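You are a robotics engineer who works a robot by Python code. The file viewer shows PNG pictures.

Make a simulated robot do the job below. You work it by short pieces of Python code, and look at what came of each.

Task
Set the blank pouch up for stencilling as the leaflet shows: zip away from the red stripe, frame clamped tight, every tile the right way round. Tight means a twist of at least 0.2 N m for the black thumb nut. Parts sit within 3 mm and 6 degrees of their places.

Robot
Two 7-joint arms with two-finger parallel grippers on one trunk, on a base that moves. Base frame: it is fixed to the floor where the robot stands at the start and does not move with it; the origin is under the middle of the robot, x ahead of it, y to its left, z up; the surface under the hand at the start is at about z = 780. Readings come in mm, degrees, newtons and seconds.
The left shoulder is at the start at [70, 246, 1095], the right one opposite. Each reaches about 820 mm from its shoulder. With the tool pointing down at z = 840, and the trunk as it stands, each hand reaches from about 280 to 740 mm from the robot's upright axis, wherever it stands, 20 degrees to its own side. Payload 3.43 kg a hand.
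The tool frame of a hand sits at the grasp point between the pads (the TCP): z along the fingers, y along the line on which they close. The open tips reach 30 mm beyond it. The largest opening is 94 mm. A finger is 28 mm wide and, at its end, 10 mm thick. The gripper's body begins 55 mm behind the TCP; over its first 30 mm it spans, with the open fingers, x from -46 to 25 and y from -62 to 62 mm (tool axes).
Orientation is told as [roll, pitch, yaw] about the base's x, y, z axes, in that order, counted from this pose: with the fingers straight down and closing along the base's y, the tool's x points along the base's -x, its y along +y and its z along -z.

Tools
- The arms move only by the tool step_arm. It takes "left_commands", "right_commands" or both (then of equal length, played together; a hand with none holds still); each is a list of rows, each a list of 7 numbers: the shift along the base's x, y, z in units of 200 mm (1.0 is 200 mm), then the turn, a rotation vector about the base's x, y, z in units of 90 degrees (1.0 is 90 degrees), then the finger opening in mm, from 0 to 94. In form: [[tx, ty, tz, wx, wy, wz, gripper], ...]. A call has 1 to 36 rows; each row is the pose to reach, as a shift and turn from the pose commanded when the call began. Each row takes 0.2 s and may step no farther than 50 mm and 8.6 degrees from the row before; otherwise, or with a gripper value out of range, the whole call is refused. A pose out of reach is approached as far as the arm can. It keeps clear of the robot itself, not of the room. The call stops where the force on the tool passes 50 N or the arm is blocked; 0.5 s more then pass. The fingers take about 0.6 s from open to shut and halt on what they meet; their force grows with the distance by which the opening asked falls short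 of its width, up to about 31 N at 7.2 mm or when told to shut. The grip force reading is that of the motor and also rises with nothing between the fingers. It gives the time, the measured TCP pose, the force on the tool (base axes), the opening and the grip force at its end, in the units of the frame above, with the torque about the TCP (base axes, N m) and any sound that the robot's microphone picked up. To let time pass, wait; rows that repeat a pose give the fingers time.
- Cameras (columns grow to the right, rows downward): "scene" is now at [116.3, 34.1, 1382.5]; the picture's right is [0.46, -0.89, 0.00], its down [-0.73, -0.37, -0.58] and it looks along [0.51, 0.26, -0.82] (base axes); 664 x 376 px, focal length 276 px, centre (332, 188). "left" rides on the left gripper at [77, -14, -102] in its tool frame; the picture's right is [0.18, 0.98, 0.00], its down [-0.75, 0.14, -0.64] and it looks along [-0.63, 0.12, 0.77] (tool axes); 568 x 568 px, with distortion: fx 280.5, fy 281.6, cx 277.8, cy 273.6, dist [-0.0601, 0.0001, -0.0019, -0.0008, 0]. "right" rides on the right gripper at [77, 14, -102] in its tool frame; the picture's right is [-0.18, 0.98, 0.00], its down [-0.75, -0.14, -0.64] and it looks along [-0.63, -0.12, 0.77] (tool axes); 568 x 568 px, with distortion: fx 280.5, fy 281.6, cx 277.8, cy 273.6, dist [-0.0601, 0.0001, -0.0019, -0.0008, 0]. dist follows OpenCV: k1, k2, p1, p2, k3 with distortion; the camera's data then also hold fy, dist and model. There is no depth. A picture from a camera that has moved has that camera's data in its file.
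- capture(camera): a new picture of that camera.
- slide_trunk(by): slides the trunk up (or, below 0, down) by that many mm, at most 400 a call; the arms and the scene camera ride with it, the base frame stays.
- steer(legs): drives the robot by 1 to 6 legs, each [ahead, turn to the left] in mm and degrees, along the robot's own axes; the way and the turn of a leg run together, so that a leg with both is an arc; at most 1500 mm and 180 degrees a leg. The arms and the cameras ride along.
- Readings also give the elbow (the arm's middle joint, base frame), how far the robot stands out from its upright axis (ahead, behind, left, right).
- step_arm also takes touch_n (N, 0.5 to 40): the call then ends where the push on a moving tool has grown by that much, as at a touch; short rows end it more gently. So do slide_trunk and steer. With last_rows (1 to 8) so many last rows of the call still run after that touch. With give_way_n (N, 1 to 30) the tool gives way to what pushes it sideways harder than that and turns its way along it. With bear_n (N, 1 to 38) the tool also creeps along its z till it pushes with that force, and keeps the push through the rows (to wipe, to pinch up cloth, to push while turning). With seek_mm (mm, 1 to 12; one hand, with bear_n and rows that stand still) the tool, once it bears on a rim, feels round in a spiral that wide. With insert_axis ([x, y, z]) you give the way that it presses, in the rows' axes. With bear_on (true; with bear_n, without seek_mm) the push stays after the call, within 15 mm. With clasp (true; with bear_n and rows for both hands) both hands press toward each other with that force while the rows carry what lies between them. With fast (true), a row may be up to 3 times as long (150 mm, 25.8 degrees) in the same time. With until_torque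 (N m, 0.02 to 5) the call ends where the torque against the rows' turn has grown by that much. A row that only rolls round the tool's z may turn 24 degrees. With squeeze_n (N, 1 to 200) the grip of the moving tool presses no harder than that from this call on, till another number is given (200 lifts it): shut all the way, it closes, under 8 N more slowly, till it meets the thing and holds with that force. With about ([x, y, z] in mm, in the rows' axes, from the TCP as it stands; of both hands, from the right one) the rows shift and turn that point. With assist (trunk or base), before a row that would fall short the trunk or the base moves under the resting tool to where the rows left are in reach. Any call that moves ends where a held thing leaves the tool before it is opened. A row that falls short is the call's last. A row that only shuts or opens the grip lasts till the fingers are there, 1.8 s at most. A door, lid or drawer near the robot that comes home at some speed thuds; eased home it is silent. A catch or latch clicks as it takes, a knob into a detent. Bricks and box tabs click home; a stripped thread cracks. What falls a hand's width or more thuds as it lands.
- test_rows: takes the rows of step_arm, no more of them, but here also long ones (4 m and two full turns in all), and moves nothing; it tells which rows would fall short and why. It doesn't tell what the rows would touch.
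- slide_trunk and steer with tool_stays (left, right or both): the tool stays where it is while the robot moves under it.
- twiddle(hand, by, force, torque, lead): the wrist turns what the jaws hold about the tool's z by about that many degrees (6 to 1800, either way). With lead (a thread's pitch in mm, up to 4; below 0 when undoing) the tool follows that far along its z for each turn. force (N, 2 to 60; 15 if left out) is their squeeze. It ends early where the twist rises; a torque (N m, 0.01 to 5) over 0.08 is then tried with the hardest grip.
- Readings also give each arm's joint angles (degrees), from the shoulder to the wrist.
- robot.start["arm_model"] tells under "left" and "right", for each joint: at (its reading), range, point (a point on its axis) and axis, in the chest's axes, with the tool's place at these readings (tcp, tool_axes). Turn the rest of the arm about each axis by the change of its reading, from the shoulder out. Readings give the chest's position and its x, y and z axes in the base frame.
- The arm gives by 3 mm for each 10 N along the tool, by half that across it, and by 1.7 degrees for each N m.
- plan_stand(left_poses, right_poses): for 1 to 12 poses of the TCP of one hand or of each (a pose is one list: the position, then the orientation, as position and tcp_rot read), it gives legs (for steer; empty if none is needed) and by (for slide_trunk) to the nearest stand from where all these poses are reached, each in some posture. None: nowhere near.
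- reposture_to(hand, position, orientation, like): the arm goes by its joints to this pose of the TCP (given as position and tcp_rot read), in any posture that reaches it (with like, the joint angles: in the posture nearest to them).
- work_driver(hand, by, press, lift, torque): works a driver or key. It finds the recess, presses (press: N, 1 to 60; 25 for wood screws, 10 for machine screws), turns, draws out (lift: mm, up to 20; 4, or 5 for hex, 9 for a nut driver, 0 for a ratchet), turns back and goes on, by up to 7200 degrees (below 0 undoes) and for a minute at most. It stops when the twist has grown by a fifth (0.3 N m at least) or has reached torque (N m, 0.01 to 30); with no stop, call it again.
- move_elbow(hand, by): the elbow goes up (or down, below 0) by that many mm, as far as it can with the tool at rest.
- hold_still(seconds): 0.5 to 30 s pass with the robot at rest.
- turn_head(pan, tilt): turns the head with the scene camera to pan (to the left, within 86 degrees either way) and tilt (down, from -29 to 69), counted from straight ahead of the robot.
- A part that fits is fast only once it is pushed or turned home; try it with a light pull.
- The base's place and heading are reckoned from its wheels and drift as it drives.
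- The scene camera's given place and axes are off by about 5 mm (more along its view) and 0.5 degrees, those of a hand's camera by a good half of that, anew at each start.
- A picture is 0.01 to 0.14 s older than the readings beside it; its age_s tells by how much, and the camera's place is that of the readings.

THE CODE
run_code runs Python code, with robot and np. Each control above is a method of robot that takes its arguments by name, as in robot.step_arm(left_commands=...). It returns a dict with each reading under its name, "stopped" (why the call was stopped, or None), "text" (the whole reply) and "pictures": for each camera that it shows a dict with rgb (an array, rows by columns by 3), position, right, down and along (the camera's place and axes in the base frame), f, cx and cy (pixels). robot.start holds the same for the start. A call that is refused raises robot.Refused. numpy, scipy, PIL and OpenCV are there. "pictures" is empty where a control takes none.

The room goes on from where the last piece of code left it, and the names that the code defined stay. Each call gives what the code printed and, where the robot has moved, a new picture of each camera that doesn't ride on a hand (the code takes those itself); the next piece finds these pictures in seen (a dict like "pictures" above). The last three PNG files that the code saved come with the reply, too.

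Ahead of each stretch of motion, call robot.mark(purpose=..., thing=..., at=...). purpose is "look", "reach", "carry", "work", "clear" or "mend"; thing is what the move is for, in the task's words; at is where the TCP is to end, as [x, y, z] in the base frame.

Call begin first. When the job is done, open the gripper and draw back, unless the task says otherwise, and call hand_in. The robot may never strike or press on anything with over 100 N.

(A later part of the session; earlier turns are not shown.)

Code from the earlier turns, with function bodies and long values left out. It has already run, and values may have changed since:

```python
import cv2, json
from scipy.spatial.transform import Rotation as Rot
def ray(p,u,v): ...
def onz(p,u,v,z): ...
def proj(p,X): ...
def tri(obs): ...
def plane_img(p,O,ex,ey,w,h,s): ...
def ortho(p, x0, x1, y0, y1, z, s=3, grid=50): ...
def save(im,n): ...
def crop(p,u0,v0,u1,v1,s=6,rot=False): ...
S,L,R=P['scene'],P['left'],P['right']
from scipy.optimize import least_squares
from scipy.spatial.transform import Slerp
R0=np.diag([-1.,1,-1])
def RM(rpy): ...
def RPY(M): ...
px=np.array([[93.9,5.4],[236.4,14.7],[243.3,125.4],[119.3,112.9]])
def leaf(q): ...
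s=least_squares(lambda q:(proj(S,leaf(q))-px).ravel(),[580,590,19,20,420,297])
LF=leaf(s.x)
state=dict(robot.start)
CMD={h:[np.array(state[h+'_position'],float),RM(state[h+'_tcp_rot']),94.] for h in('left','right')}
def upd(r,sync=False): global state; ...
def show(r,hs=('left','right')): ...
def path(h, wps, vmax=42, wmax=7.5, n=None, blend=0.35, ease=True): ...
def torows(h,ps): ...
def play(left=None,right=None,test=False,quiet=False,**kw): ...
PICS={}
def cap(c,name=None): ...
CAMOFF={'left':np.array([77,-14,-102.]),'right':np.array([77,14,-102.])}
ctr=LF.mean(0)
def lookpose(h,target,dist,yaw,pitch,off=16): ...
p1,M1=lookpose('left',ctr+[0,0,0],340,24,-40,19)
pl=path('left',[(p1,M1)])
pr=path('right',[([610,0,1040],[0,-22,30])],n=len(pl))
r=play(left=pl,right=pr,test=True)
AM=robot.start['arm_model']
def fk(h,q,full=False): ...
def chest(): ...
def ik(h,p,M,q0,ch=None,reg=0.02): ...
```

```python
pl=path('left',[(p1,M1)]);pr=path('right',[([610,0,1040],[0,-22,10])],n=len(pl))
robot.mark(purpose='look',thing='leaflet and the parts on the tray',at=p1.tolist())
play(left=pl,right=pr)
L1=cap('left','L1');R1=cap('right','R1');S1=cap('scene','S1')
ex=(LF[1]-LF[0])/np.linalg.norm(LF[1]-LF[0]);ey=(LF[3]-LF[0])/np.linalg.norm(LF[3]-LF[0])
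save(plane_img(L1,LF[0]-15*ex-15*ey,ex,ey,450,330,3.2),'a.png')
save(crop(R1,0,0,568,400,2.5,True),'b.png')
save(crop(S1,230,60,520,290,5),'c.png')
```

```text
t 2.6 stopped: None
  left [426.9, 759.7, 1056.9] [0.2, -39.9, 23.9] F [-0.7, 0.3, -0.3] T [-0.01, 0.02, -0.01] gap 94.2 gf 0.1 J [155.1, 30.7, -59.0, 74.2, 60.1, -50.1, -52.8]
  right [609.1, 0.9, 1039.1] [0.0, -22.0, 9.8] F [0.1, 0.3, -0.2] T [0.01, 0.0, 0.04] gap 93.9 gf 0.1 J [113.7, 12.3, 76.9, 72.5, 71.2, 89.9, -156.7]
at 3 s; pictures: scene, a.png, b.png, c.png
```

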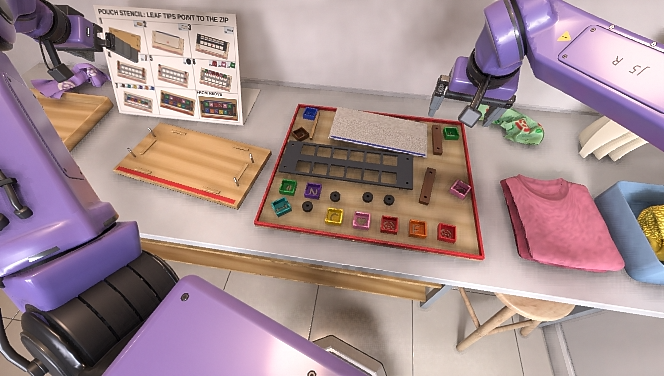

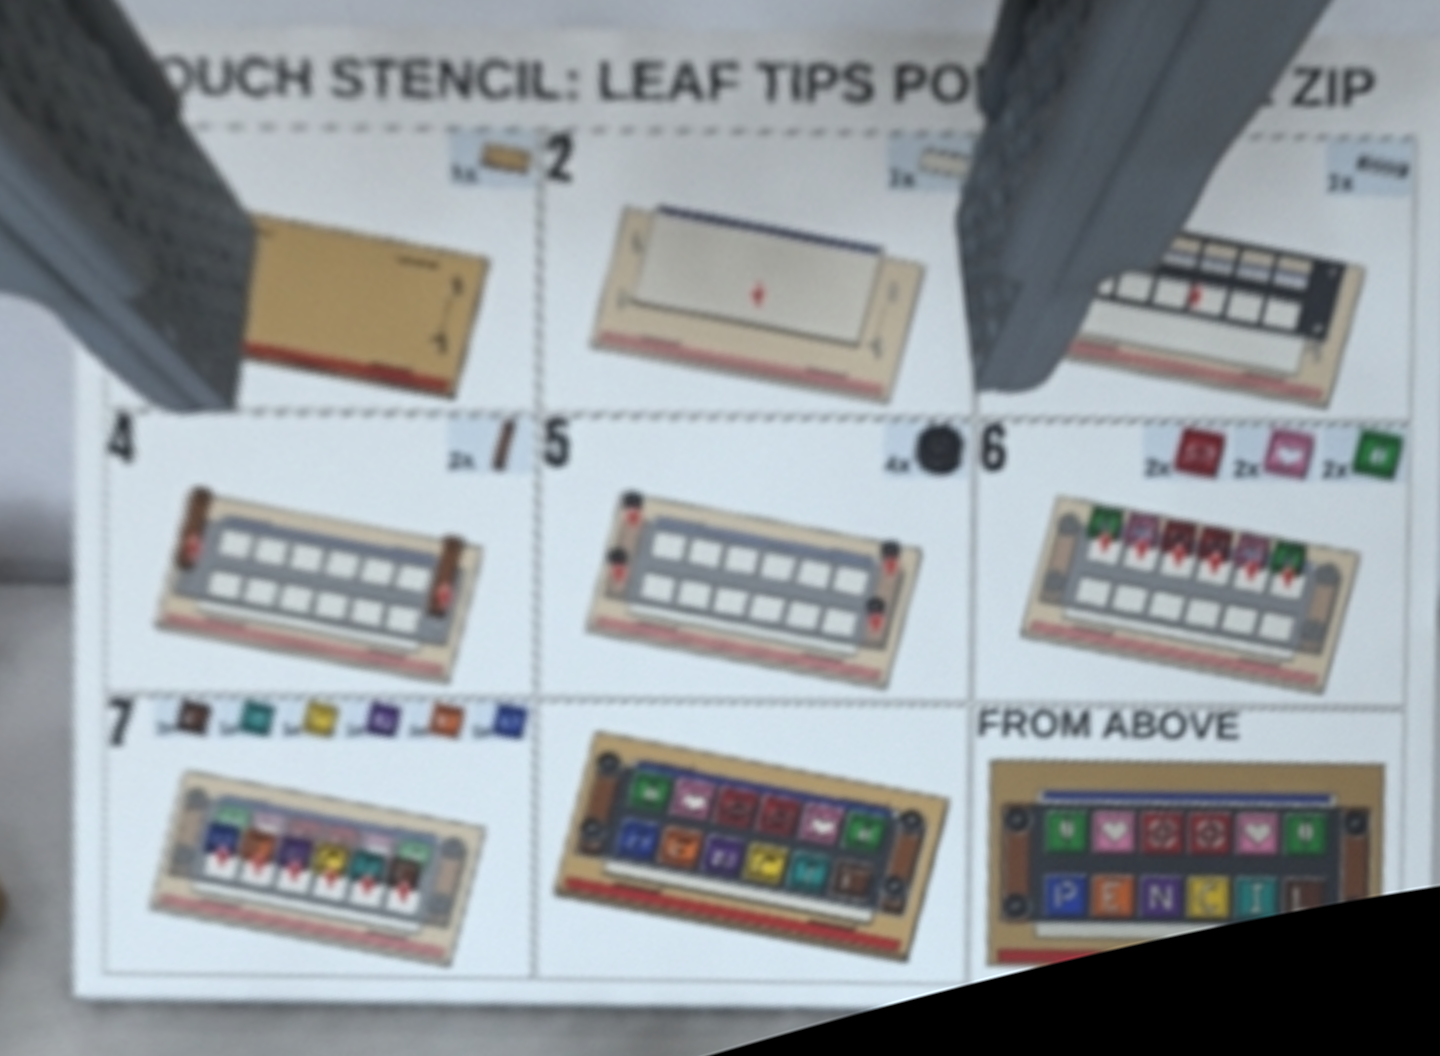

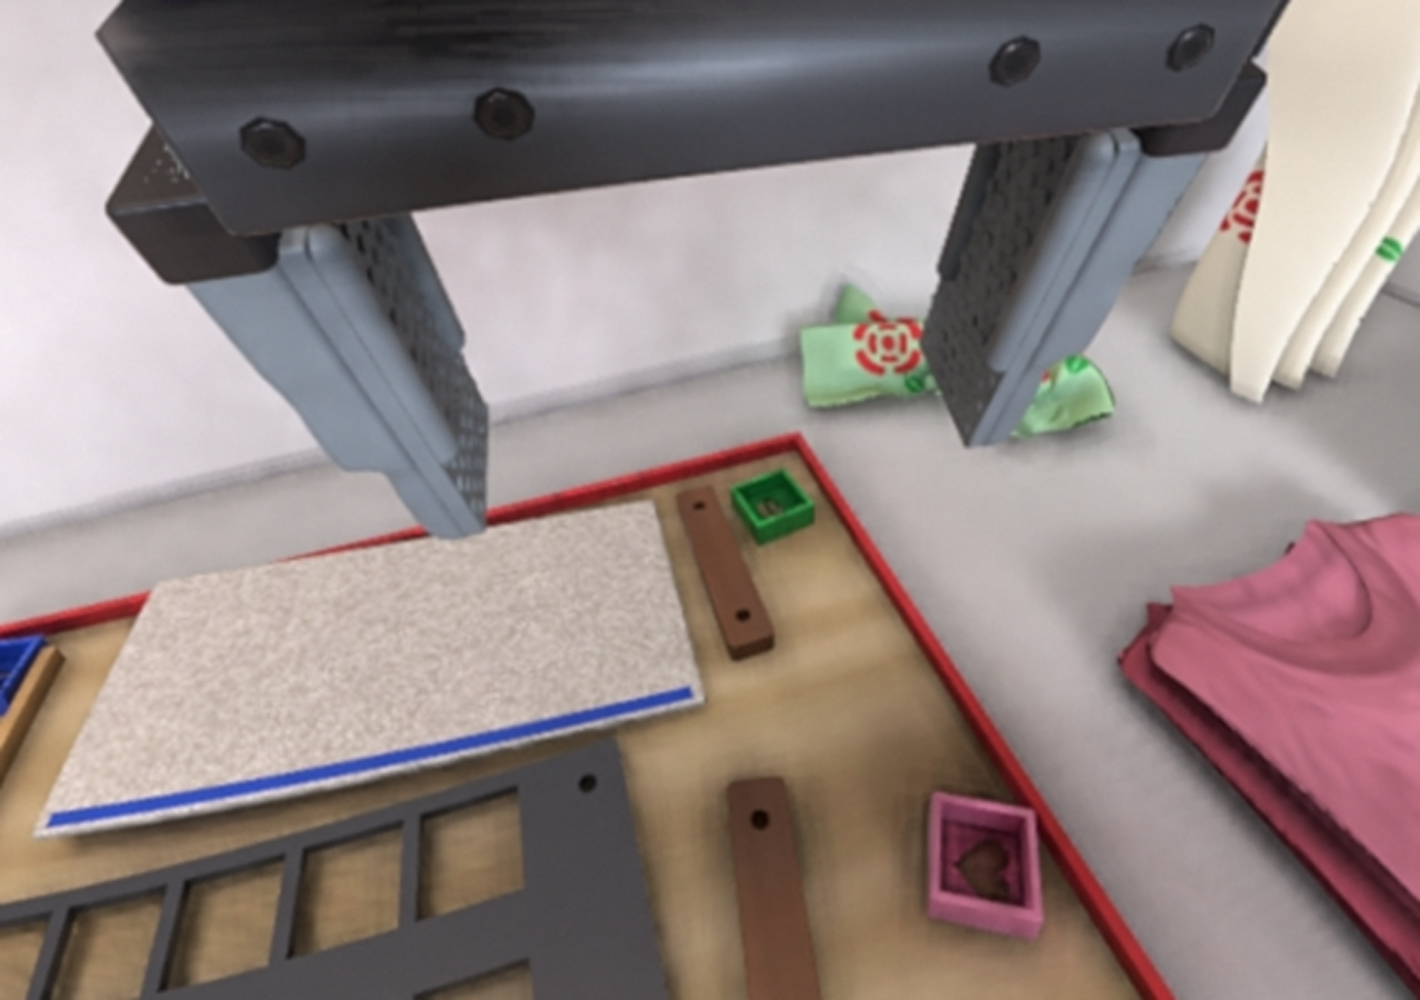

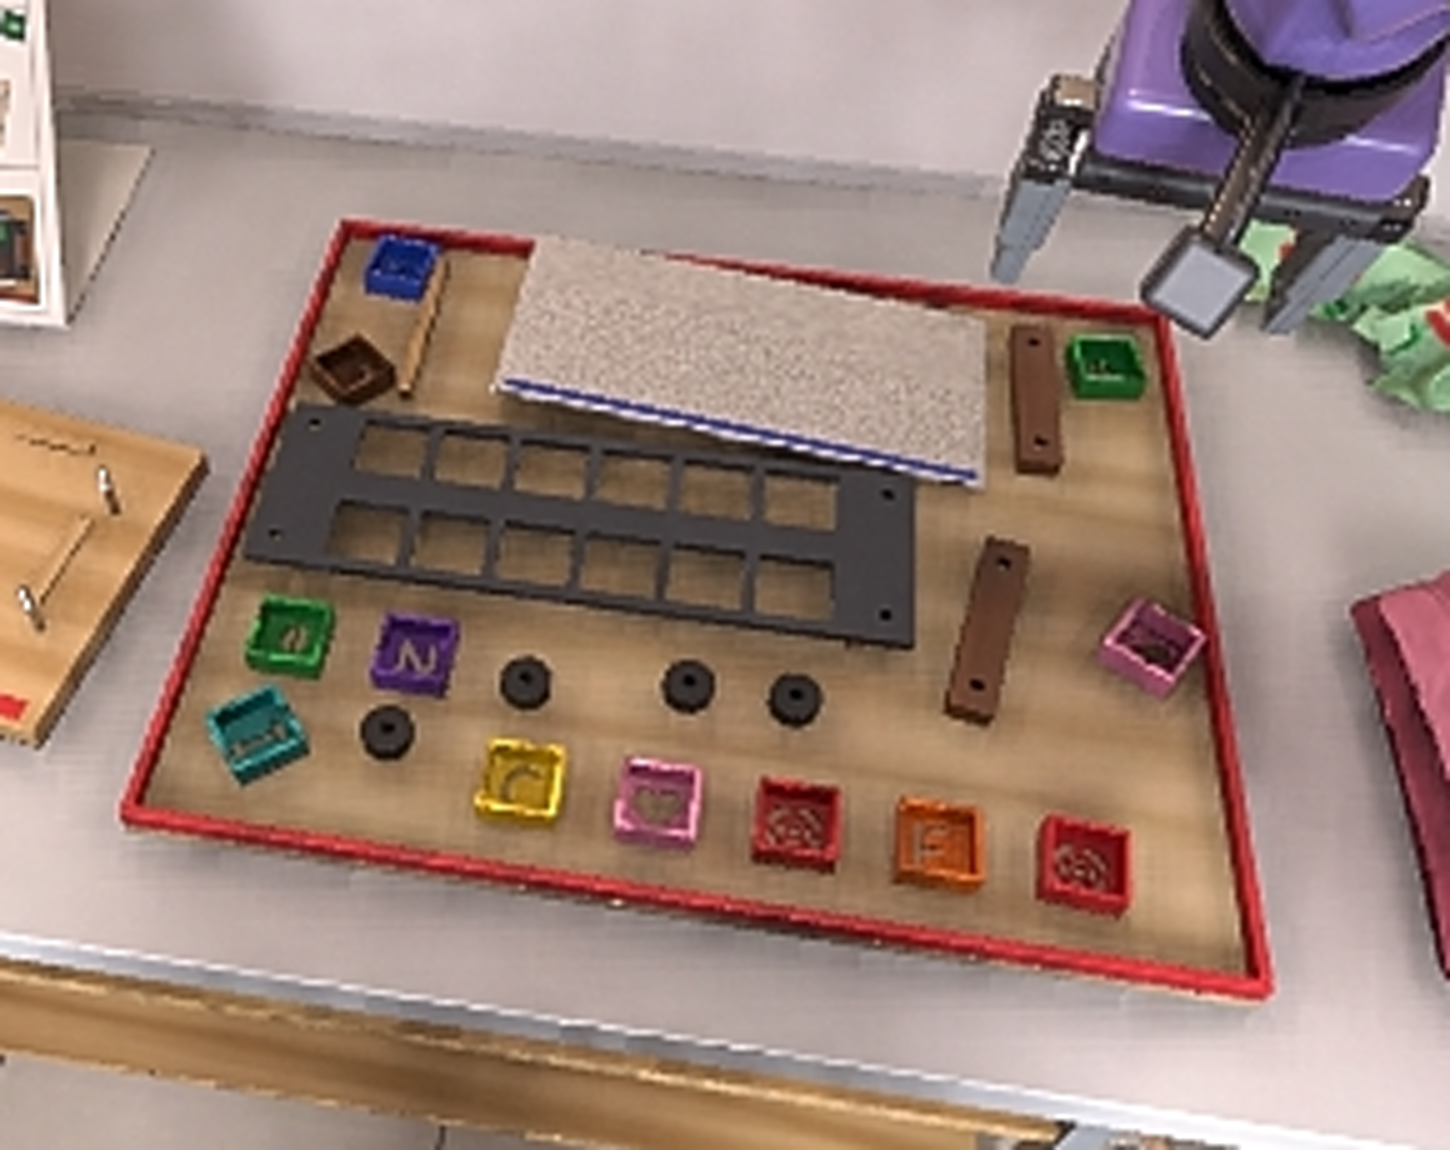

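```python
tgt=LF[0]+ex*(1185/3.2-15)+ey*(860/3.2-15);print(tgt)
p2,M2=lookpose('left',tgt,185,19,-38,19);print(p2)
nrm=np.cross(ex,ey);nrm*=np.sign(nrm[2])
for sy in(-57,57):
    for sx in(-14,14):
        t=p2+M2@np.array([sx,sy,30]);print(t,(t-LF[0])@nrm)
pl=path('left',[(p2,M2)])
r=play(left=pl,test=True)
if 'every row' in r['text']:
    robot.mark(purpose='look',thing='leaflet, picture from above',at=p2.tolist())
    play(left=pl)
    L2=cap('left','L2')
    save(plane_img(L2,LF[0]+265*ex+195*ey,ex,ey,170,110,8.5),'a.png')
    save(crop(L2,0,0,568,400,2.5,True),'b.png')
```

```text
[581.78 661.4  822.13]
[547.27 664.32 889.92]
[593.72 620.03 874.9 ] 29.045789050865874
[572.86 612.85 857.66] 39.14306877114945
[556.61 727.82 874.9 ] 28.756463045030696
[535.75 720.64 857.66] 38.85374276531423
every row is in reach
t 4.6 stopped: None
  left [547.8, 663.2, 889.7] [0.3, -38.0, 19.0] F [0.1, -0.3, 1.5] T [-0.06, 0.03, 0.0] gap 94.2 gf 0.1 J [133.3, 33.7, -32.7, 75.8, 63.1, -26.8, -66.2]
at 5 s; pictures: scene, a.png, b.png
```

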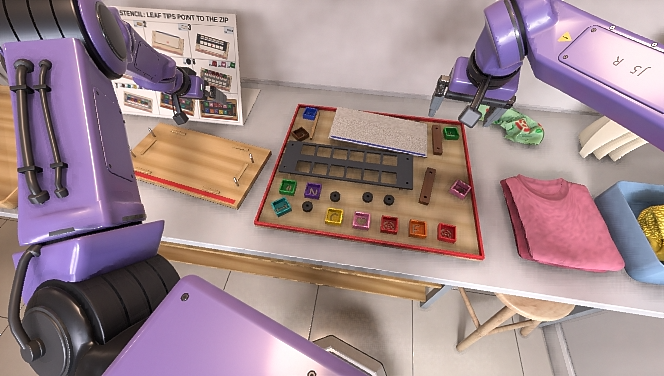

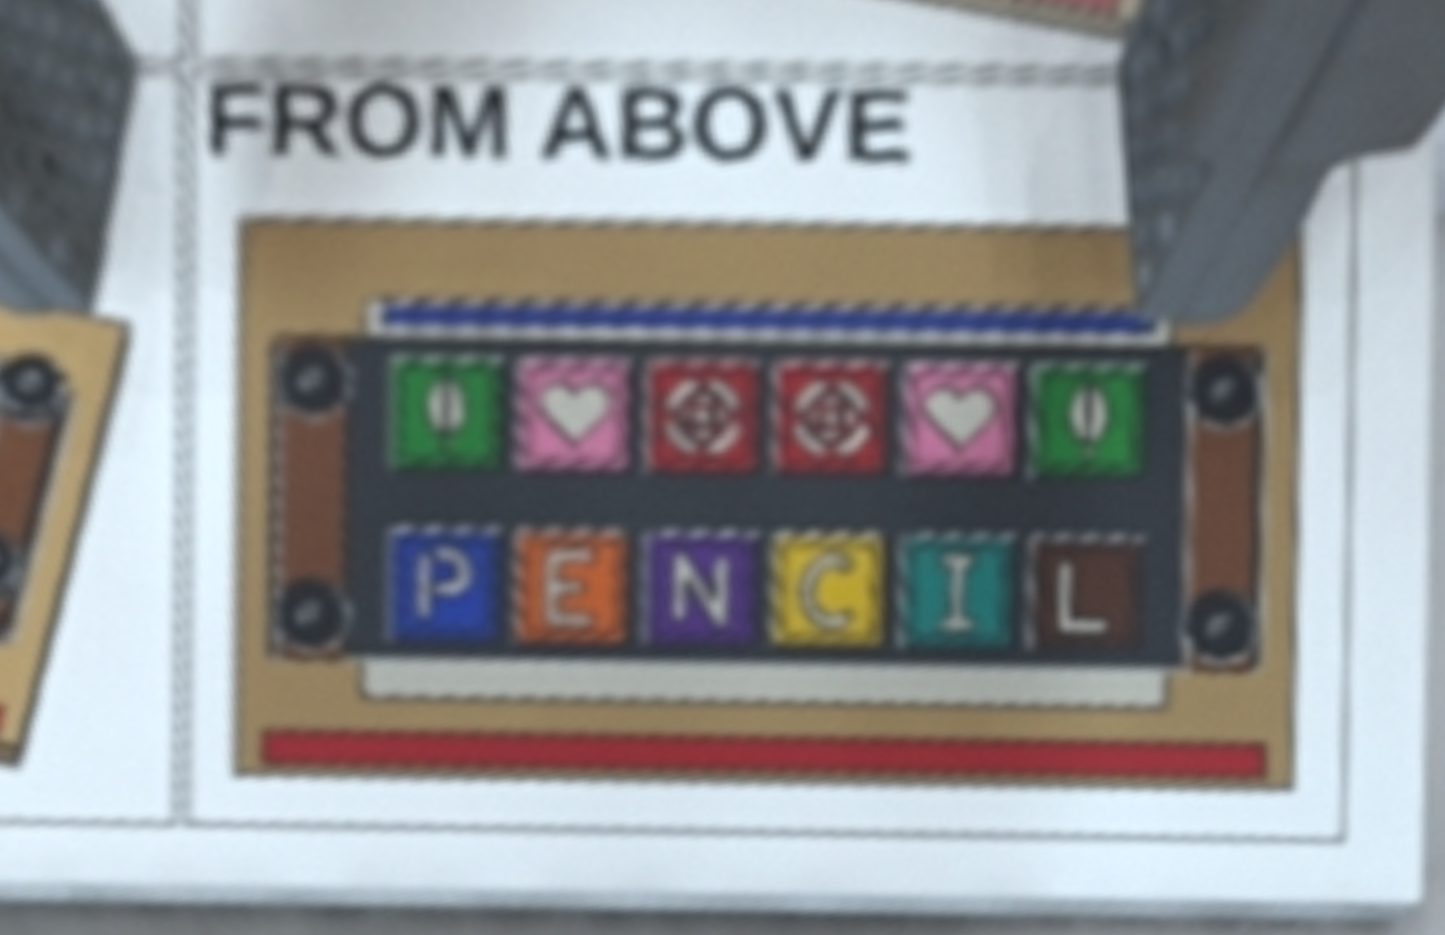

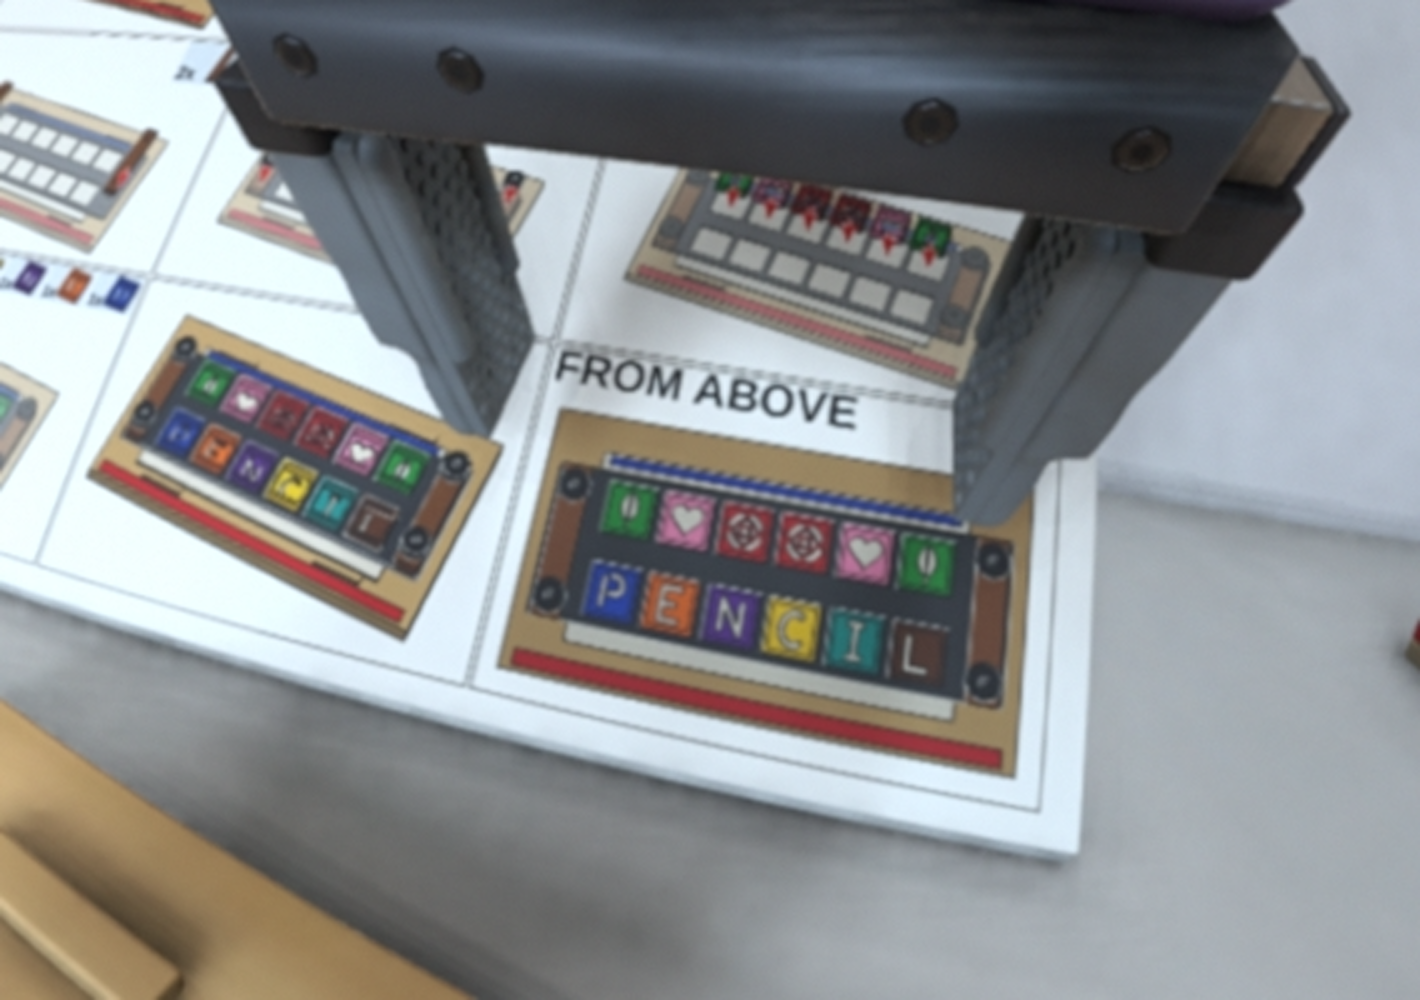

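```python
def capn(c,name=None,n=4):
    ps=[cap(c) for _ in range(n)]
    p=ps[-1];a=np.mean([q['rgb'].astype(float) for q in ps],0);p['rgb']=np.clip(a+.5,0,255).astype(np.uint8)
    if name:PICS[name]=p
    return p
def sharp(im,s=2,k=1.0):
    b=cv2.GaussianBlur(im.astype(np.float32),(0,0),s);return np.clip(im+k*(im-b),0,255).astype(np.uint8)
L2=capn('left','L2',6)
a=plane_img(L2,LF[0]+(265+43)*ex+(195+38)*ey,ex,ey,48,42,15);b=plane_img(L2,LF[0]+(265+89)*ex+(195+38)*ey,ex,ey,48,42,15)
save(sharp(np.hstack([a,b]),12,1.2),'a.png')
S2=capn('scene','S2');R1=capn('right','R1')
def sc(u,v): return (S2,230+u/5-.4,60+v/5-.4)
def rc(p,u,v,s=2.5,W=568,H=400): return (p,W-1-((u+.5)/s-.5),H-1-((v+.5)/s-.5))
for n,a,b in[('pouch NL',(493,390),(35,833)),('pouch NR',(982,484),(703,700)),('pouch FR',(986,320),(653,502)),('pouch FL',(538,238),(157,582)),
  ('frame FR hole',(888,494),(587,783)),('bar1 far hole',(1003,562),(759,819)),('bar2 far hole',(1034,342),(699,506)),('bar2 near hole',(1041,441),(742,615)),('tray FR',(1166,310),(800,435)),('strip far',(447,260),(55,648)),('green2 NL',(1076,370),(758,516)),('pink2 FL',(1143,598),(932,794))]:
    print(n,tri([sc(*a),rc(R1,*b)]))
save(crop(S2,280,95,470,185,7.5),'b.png')
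save(crop(L,0,200,300,340,5,True),'c.png')
```

```text
pouch NL (array([627.97, 309.26, 810.57]), [1.5, 1.5])
pouch NR (array([696.94,  32.13, 799.6 ]), [5.3, 5.3])
pouch FR (array([868.97,  72.34, 764.91]), [5.0, 5.0])
pouch FL (array([768.06, 350.39, 806.07]), [0.5, 0.5])
frame FR hole (array([656.7 ,  77.17, 808.47]), [4.3, 4.3])
bar1 far hole (array([638.03,   7.44, 811.62]), [4.4, 4.4])
bar2 far hole (array([845.51,  38.45, 780.26]), [4.6, 4.6])
bar2 near hole (array([734.1 ,  12.13, 809.91]), [4.7, 4.7])
tray FR (array([690.77, -13.94, 952.37]), [5.3, 5.3])
strip far (array([732.76, 398.22, 794.24]), [2.0, 2.0])
green2 NL (array([823.73,   4.64, 788.96]), [8.1, 8.1])
pink2 FL (array([635.69, -59.06, 826.39]), [2.3, 2.3])
at 5 s; pictures: a.png, b.png, c.png
```

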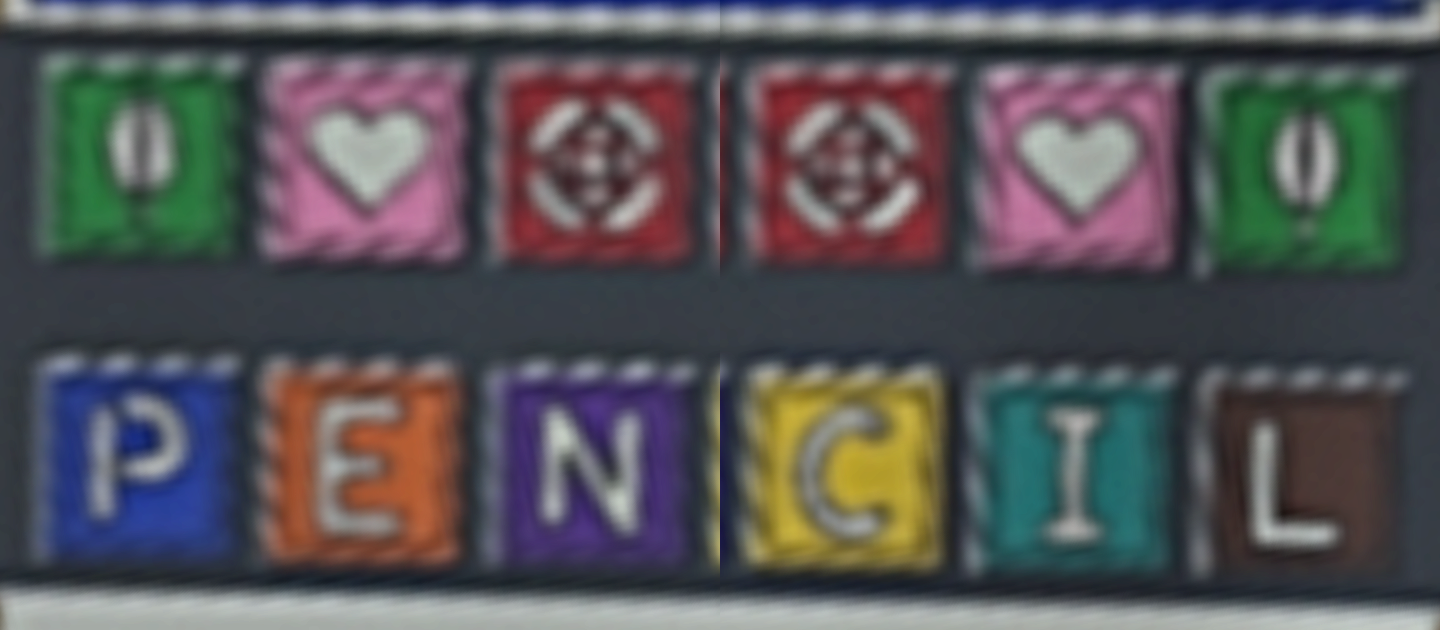

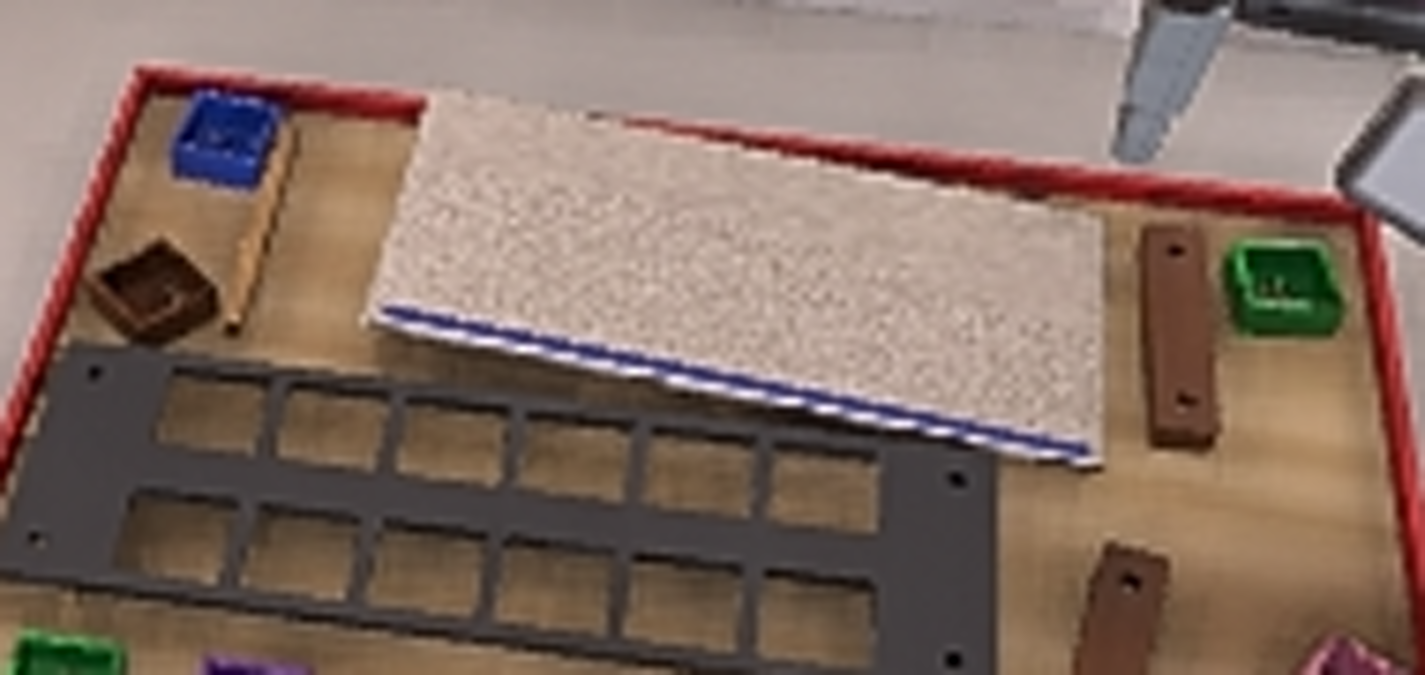

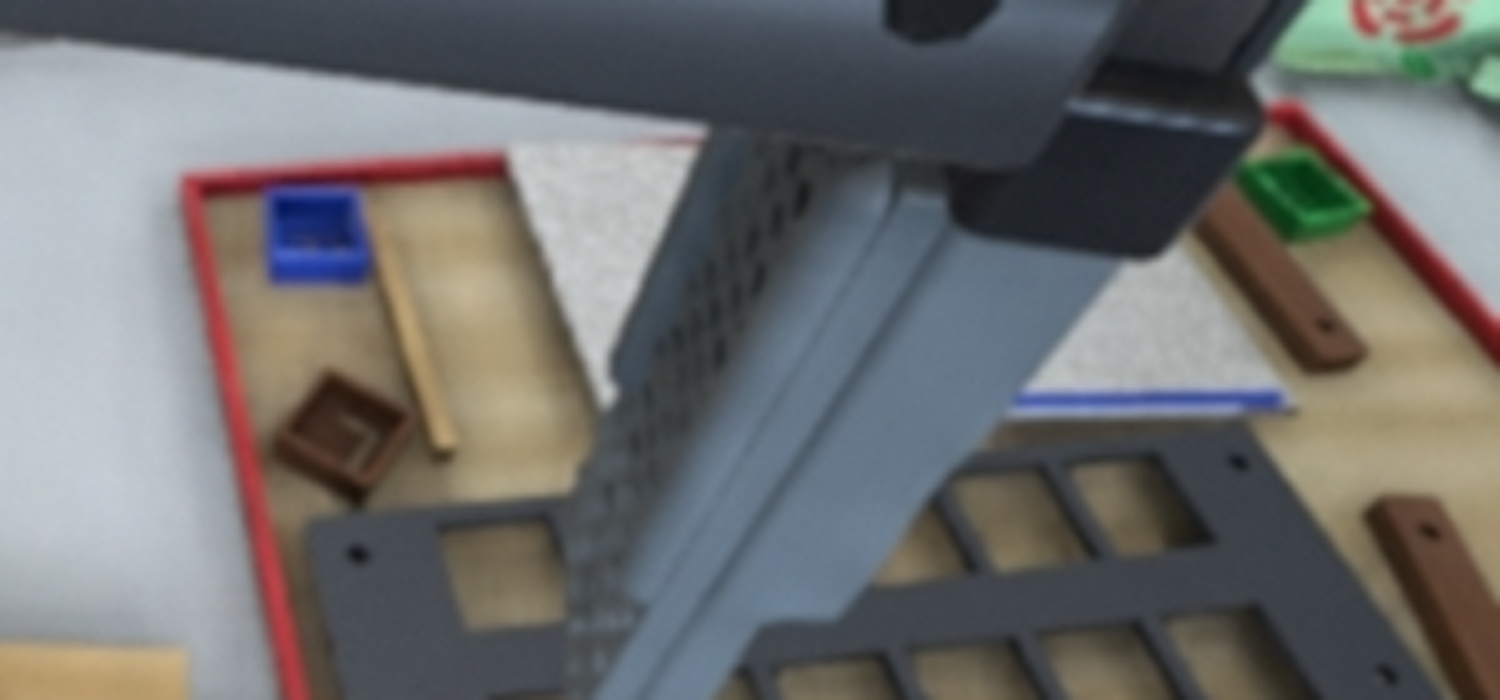

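```python
def zoom(p,u0,v0,u1,v1,s=5,step=10,pts=None,gain=1.0):
    im=crop(p,u0,v0,u1,v1,s)
    if gain!=1: im=np.clip(255*(im/255.)**(1/gain),0,255).astype(np.uint8)
    im=im.copy()
    for u in range(int(np.ceil(u0/step)*step),u1,step):
        c=int((u-u0+.5)*s);cv2.line(im,(c,0),(c,7),(0,255,255),1)
        if u%(2*step)==0:cv2.putText(im,str(u),(c-12,20),0,.4,(0,255,255),1)
    for v in range(int(np.ceil(v0/step)*step),v1,step):
        c=int((v-v0+.5)*s);cv2.line(im,(0,c),(7,c),(0,255,255),1)
        if v%(2*step)==0:cv2.putText(im,str(v),(9,c+4),0,.4,(0,255,255),1)
    if pts is not None:
        for q in np.reshape(pts,(-1,2)): cv2.drawMarker(im,(int((q[0]-u0+.5)*s),int((q[1]-v0+.5)*s)),(255,0,255),cv2.MARKER_CROSS,9,1)
    return im
def blob(p,u,v,r=3,sign=-1,it=3):
    g=cv2.cvtColor(p['rgb'],cv2.COLOR_RGB2GRAY).astype(np.float32)*sign
    for _ in range(it):
        n=int(r*8)+1;t=np.linspace(-r,r,n);U,V=np.meshgrid(u+t,v+t)
        w=cv2.remap(g,U.astype(np.float32),V.astype(np.float32),cv2.INTER_CUBIC);rr=np.hypot(U-u,V-v)
        bg=np.median(w[(rr>r*.75)&(rr<=r)]);w=w-bg;w=np.where(rr<=r,w,0);w=np.clip(w-.35*w.max(),0,None)
        u,v=(w*U).sum()/w.sum(),(w*V).sum()/w.sum()
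    return np.array([u,v])
save(zoom(L,0,20,290,330,4.5,gain=1.2),'a.png')
save(zoom(R,150,20,568,340,3.5,gain=1.3),'b.png')
save(zoom(S2,100,290-200,400,376,4.5),'c.png')
```

```text
at 5 s; pictures: a.png, b.png, c.png
```

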